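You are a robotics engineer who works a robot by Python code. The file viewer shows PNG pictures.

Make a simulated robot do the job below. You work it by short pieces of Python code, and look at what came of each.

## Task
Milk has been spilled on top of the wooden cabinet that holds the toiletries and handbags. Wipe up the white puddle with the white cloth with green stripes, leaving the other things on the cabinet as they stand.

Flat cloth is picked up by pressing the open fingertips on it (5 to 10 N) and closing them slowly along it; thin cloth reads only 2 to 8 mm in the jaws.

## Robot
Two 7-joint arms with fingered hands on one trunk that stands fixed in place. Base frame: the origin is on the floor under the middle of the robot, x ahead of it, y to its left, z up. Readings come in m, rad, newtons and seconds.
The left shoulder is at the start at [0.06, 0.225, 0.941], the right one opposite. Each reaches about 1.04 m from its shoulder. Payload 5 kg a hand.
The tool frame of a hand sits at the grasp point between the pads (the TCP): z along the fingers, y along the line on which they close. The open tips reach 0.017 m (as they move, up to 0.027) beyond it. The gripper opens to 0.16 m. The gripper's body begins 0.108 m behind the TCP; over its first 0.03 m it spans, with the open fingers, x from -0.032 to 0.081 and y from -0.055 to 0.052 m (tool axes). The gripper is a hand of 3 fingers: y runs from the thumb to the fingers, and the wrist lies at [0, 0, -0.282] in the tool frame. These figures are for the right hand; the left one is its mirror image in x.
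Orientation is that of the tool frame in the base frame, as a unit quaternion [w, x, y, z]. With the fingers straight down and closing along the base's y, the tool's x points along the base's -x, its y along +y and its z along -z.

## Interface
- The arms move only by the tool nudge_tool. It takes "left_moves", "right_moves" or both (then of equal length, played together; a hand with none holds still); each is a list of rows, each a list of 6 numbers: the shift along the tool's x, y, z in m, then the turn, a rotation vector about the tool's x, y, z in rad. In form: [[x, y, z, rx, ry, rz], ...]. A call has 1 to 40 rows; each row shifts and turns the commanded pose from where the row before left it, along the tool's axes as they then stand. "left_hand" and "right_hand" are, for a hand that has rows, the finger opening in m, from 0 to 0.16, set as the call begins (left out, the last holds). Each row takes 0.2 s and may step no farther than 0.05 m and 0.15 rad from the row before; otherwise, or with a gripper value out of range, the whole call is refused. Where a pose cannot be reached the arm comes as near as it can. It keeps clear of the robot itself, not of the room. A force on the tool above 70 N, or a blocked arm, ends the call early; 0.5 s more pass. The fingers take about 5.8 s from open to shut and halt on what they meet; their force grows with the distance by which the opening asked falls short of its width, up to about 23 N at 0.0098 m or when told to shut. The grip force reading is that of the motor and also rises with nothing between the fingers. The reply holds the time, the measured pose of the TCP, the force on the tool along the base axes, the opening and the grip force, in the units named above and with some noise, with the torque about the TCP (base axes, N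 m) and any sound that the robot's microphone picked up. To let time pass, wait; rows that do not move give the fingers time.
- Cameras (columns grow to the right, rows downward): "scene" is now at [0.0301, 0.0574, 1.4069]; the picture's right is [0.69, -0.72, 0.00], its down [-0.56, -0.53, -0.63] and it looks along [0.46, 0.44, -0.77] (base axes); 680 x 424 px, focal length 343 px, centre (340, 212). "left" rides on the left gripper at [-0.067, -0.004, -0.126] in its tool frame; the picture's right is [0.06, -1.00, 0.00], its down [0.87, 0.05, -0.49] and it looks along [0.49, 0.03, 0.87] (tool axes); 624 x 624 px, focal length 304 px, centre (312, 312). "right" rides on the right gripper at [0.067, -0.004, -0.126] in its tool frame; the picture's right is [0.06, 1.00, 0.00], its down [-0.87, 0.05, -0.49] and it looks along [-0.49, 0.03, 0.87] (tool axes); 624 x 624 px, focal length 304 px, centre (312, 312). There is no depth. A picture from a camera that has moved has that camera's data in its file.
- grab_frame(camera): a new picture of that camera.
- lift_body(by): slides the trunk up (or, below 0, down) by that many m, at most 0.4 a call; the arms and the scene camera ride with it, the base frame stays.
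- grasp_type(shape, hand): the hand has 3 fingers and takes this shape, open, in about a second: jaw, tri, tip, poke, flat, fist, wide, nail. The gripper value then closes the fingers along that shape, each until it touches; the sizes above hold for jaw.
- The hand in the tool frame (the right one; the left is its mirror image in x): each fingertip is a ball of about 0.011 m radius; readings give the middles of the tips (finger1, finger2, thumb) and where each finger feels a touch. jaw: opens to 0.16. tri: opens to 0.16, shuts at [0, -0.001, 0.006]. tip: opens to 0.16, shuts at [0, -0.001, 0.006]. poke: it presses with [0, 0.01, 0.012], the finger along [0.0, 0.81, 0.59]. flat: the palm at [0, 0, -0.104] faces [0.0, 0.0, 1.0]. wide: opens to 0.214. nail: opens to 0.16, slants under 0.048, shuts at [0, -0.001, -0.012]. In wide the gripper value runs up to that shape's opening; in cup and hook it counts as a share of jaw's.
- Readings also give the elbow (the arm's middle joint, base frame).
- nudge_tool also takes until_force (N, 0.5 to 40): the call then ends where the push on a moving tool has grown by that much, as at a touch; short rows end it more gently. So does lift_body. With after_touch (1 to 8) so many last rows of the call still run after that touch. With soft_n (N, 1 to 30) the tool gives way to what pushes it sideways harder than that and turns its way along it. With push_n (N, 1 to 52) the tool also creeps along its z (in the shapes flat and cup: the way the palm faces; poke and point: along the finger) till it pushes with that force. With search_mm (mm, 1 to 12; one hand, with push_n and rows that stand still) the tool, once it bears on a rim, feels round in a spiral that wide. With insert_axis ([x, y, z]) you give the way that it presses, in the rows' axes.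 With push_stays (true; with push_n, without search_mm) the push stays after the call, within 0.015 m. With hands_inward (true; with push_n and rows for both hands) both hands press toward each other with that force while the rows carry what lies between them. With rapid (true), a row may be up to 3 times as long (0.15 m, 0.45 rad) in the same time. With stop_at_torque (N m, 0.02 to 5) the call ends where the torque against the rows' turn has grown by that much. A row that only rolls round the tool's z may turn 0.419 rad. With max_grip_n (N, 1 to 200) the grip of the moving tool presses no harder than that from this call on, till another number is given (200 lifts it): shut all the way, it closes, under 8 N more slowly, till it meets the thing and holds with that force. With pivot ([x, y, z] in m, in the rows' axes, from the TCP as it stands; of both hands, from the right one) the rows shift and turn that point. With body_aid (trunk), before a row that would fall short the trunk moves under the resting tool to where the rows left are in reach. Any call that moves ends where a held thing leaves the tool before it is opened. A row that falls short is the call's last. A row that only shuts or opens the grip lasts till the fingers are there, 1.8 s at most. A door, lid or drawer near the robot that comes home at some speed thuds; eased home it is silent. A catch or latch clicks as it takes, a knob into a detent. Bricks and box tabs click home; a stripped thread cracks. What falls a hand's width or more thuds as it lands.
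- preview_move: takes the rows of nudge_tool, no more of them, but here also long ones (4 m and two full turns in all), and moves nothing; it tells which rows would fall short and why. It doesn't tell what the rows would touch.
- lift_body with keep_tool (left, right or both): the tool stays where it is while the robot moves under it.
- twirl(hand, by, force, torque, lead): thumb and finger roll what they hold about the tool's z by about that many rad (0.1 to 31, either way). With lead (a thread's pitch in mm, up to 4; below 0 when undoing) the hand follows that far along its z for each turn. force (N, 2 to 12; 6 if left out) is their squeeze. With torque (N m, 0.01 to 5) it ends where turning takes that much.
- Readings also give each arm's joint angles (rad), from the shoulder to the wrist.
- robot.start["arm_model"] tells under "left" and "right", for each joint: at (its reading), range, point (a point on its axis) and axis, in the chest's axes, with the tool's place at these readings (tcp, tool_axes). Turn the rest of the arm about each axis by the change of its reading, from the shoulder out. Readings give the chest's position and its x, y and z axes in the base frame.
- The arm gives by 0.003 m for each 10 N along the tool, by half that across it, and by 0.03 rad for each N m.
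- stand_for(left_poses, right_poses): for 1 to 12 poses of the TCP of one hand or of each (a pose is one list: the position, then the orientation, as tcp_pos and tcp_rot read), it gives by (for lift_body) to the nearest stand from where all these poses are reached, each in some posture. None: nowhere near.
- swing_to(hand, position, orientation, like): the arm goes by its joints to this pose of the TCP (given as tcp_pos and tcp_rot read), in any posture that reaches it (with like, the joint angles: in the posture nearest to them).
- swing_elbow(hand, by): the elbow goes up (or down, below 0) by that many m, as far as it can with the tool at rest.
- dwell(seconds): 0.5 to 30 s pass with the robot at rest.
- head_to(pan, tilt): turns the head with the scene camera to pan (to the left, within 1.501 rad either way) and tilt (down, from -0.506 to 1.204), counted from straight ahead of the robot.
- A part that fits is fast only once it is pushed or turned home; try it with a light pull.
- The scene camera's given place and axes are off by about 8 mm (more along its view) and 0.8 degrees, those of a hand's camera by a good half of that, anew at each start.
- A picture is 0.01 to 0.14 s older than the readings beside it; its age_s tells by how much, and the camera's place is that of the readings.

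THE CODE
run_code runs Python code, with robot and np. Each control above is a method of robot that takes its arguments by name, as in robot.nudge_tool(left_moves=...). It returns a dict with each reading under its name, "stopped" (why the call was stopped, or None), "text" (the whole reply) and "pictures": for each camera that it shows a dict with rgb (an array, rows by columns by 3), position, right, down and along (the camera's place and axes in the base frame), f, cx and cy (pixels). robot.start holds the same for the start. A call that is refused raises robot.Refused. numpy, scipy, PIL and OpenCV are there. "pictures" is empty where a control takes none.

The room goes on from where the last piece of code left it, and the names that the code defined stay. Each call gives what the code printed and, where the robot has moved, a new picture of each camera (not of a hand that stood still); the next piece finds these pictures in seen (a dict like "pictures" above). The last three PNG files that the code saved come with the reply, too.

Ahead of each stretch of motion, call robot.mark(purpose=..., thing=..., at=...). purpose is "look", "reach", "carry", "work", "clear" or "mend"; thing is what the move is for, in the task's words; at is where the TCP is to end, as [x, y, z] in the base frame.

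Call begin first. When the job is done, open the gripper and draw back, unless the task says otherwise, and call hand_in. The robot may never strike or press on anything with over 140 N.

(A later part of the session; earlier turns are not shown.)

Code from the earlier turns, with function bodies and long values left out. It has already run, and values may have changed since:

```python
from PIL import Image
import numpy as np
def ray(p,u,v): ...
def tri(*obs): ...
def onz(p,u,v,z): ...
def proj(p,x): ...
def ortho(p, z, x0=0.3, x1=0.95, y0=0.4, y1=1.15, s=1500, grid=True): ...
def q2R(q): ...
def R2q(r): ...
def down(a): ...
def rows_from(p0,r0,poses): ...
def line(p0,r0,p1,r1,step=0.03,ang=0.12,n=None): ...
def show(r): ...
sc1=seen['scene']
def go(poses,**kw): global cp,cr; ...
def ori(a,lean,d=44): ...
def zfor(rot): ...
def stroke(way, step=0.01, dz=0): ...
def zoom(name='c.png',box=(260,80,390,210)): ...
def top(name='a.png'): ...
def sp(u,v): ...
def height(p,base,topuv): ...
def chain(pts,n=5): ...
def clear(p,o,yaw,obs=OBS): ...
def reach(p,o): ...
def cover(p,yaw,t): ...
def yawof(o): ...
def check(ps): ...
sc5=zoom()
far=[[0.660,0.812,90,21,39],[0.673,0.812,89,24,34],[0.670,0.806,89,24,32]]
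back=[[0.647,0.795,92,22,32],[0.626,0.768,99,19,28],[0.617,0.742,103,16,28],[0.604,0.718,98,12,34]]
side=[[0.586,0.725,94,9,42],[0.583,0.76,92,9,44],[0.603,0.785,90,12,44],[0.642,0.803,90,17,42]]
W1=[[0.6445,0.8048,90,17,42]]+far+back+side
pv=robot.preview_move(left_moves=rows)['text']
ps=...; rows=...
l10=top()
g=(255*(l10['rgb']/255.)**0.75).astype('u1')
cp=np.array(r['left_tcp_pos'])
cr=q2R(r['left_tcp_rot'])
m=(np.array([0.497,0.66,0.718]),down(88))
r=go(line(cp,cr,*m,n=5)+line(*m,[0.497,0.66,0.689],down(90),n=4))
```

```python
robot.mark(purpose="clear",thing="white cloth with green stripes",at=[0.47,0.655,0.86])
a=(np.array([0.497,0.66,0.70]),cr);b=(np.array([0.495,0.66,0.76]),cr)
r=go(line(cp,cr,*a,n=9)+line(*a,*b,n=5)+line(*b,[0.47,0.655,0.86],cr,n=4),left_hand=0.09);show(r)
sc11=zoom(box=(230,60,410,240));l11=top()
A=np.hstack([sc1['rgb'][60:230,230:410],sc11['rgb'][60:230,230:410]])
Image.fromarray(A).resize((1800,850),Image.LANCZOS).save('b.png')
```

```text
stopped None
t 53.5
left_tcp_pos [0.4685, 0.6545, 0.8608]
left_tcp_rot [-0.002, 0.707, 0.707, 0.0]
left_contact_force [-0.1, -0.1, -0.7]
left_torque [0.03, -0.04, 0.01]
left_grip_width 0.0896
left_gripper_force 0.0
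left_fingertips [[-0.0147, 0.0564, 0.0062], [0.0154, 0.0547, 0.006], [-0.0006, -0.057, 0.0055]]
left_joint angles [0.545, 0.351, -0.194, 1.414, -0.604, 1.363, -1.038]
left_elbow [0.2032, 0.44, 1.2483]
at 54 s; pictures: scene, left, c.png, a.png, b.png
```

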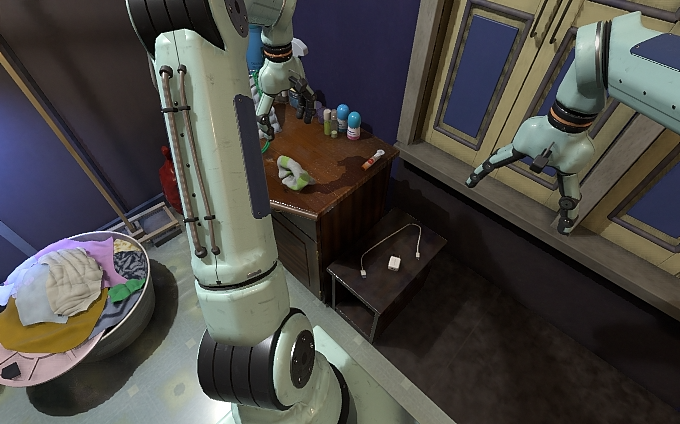

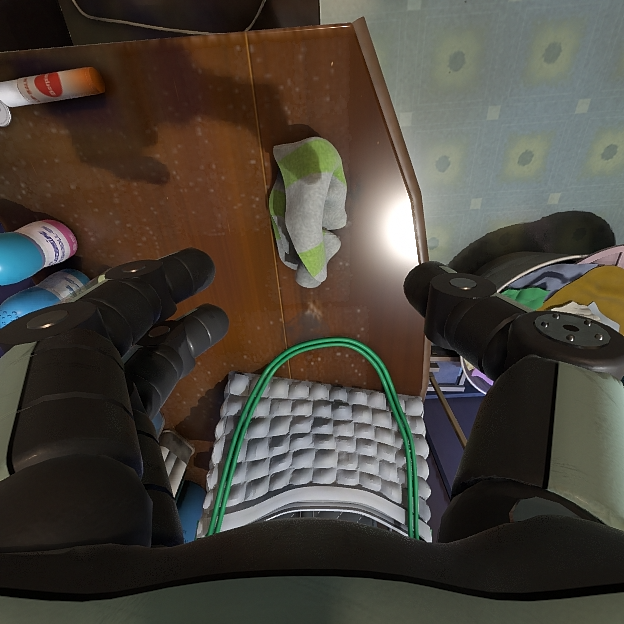

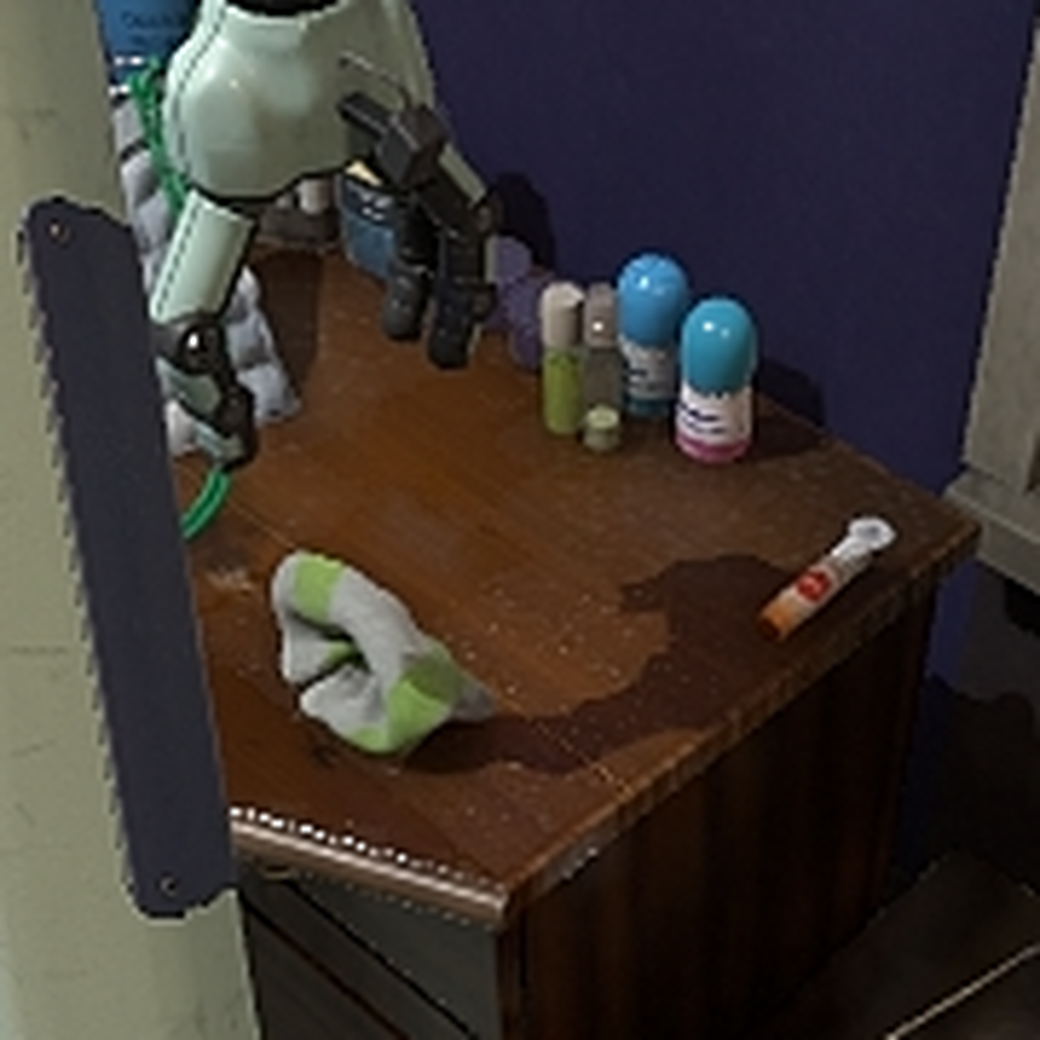

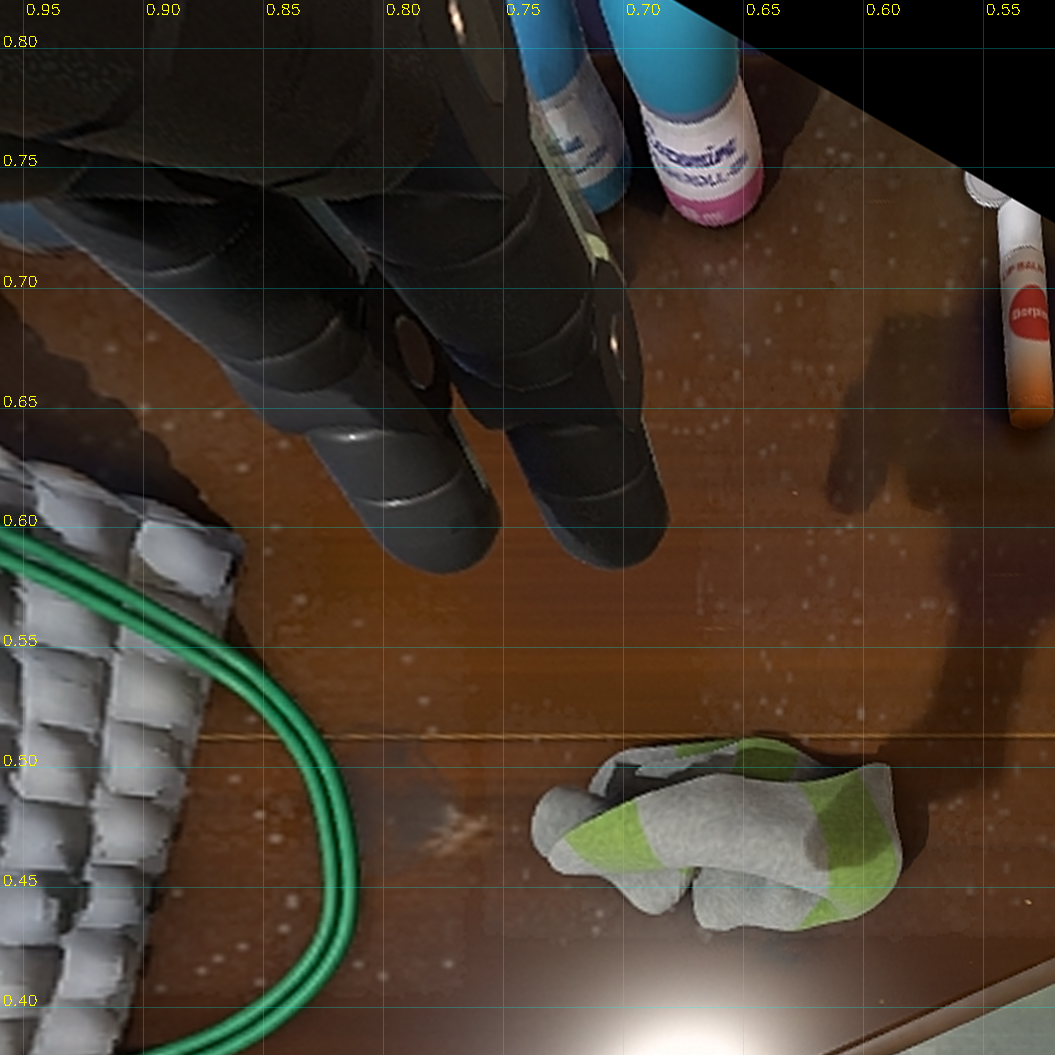

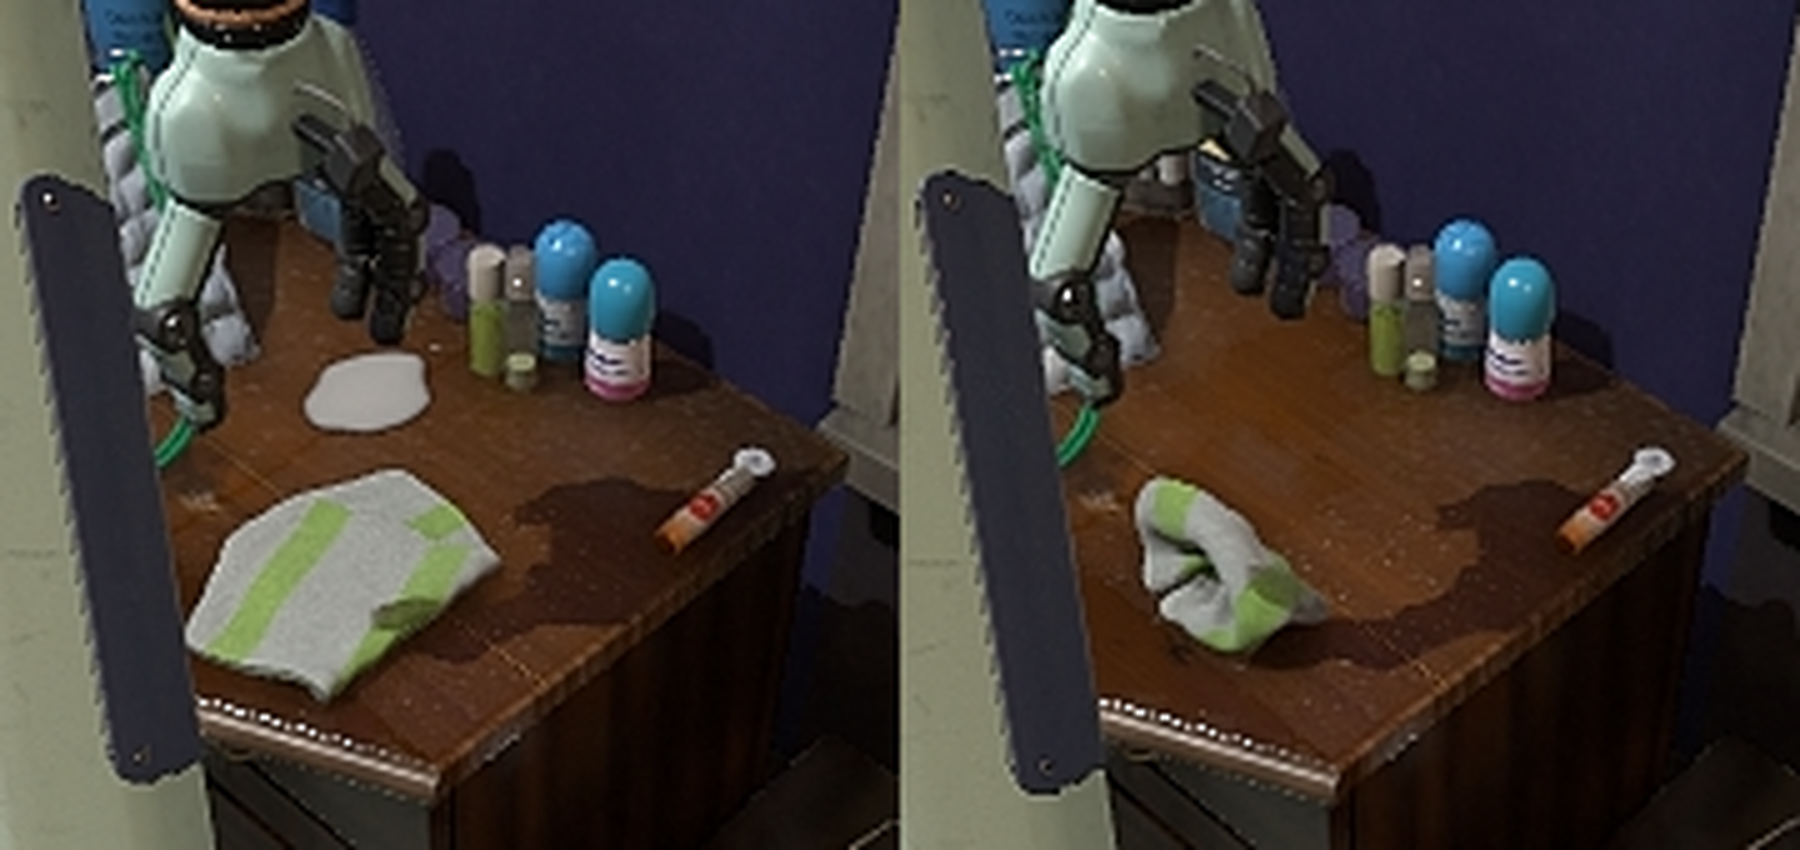

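```python
fs=[robot.grab_frame(camera='scene')['pictures']['scene'] for _ in range(6)]
avg=dict(fs[0]);avg['rgb']=np.mean([f['rgb'] for f in fs],0).astype('u1')
k2=dict(x0=0.48,x1=0.76,y0=0.62,y1=0.9,s=2800,grid=False)
A=np.hstack([ortho(sc5,0.66,**k2),ortho(avg,0.66,**k2)])
Image.fromarray(np.clip(A*1.9,0,255).astype('u1')).save('a.png')
B=A[:,:,2].astype(float);Image.fromarray(np.clip(B*3,0,255).astype('u1')).save('b.png')
```

```text
at 54 s; pictures: a.png, b.png
```

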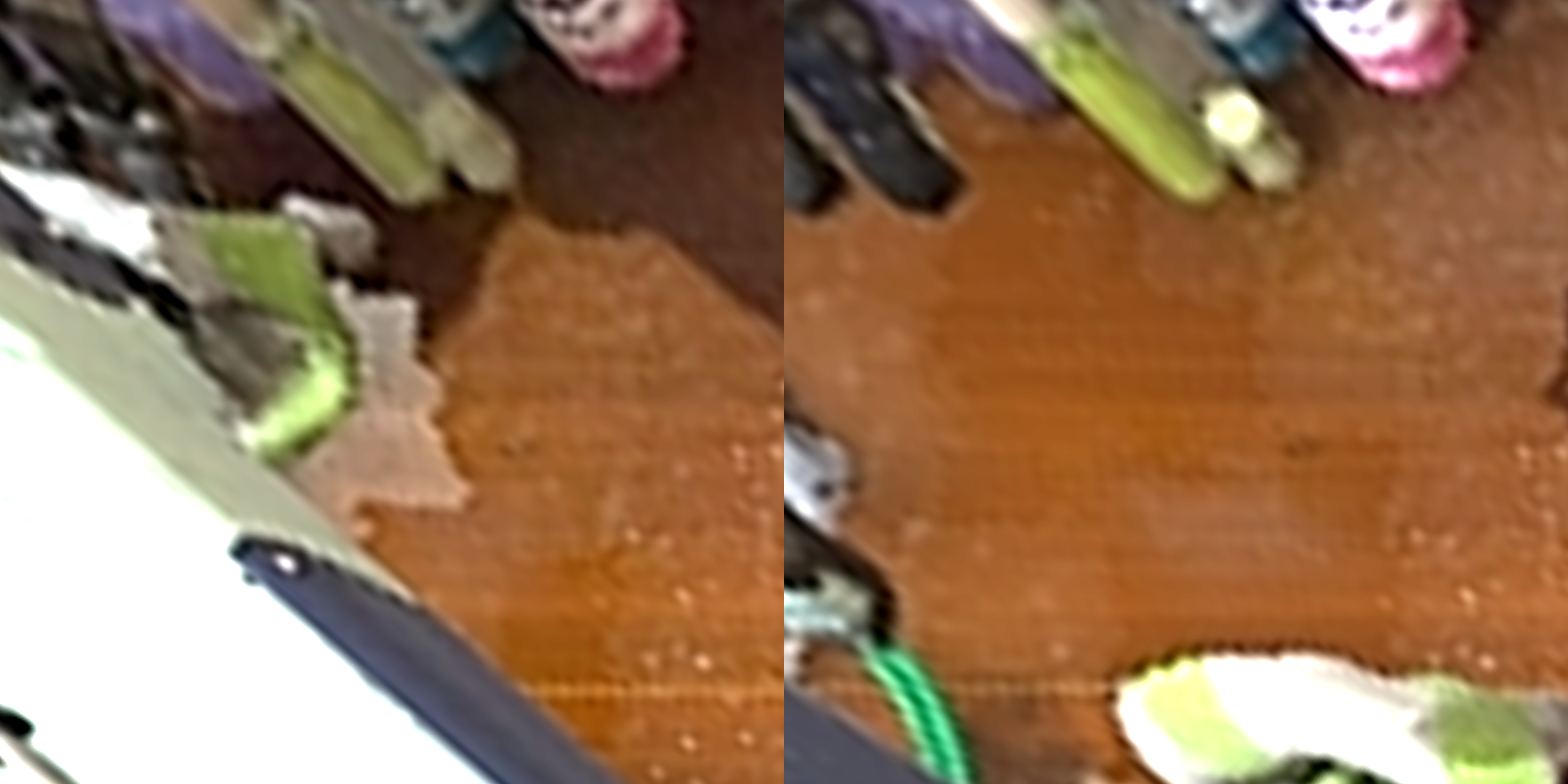

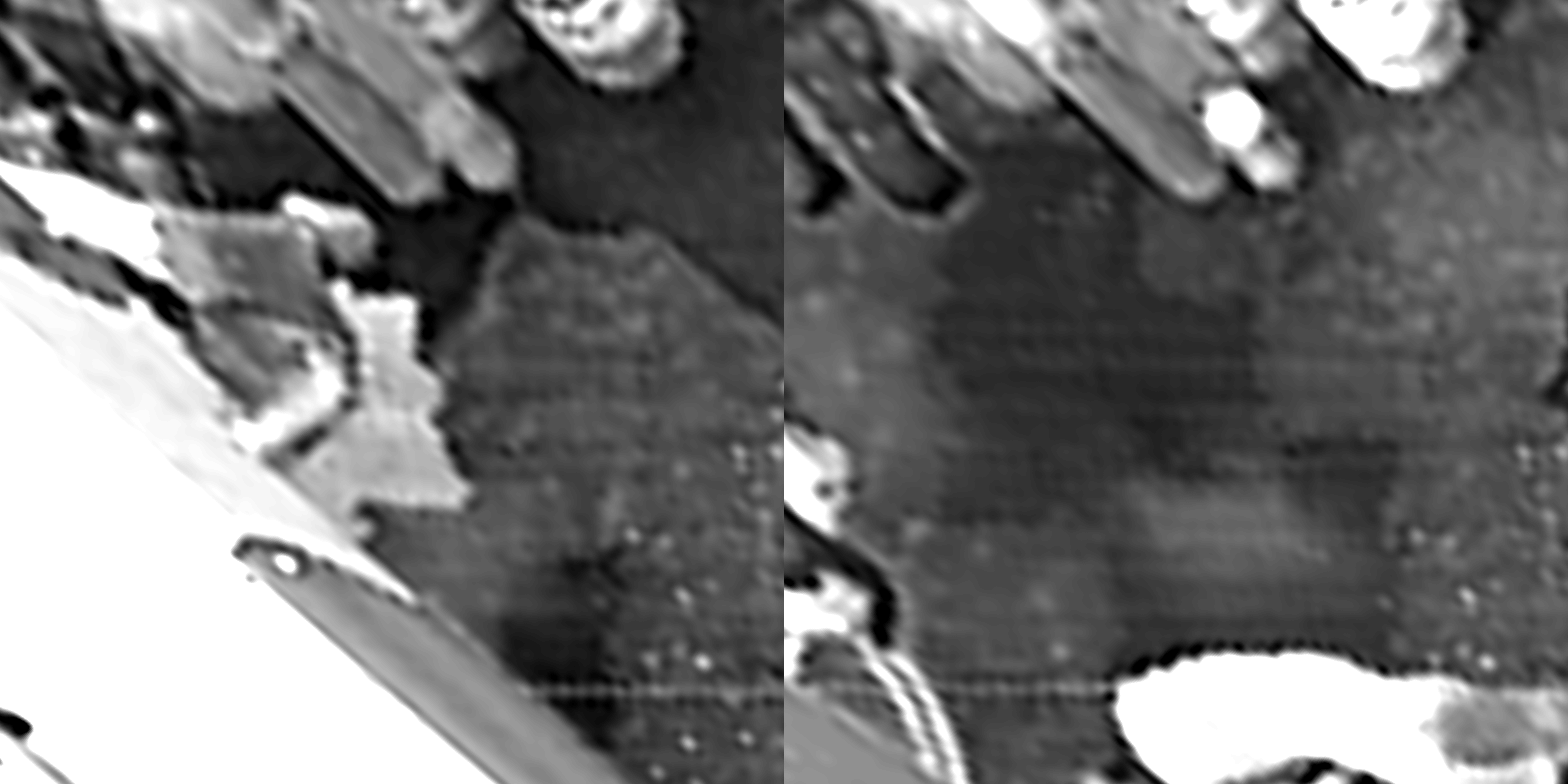

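Request:
hand_in()

```text
Handed in.
```

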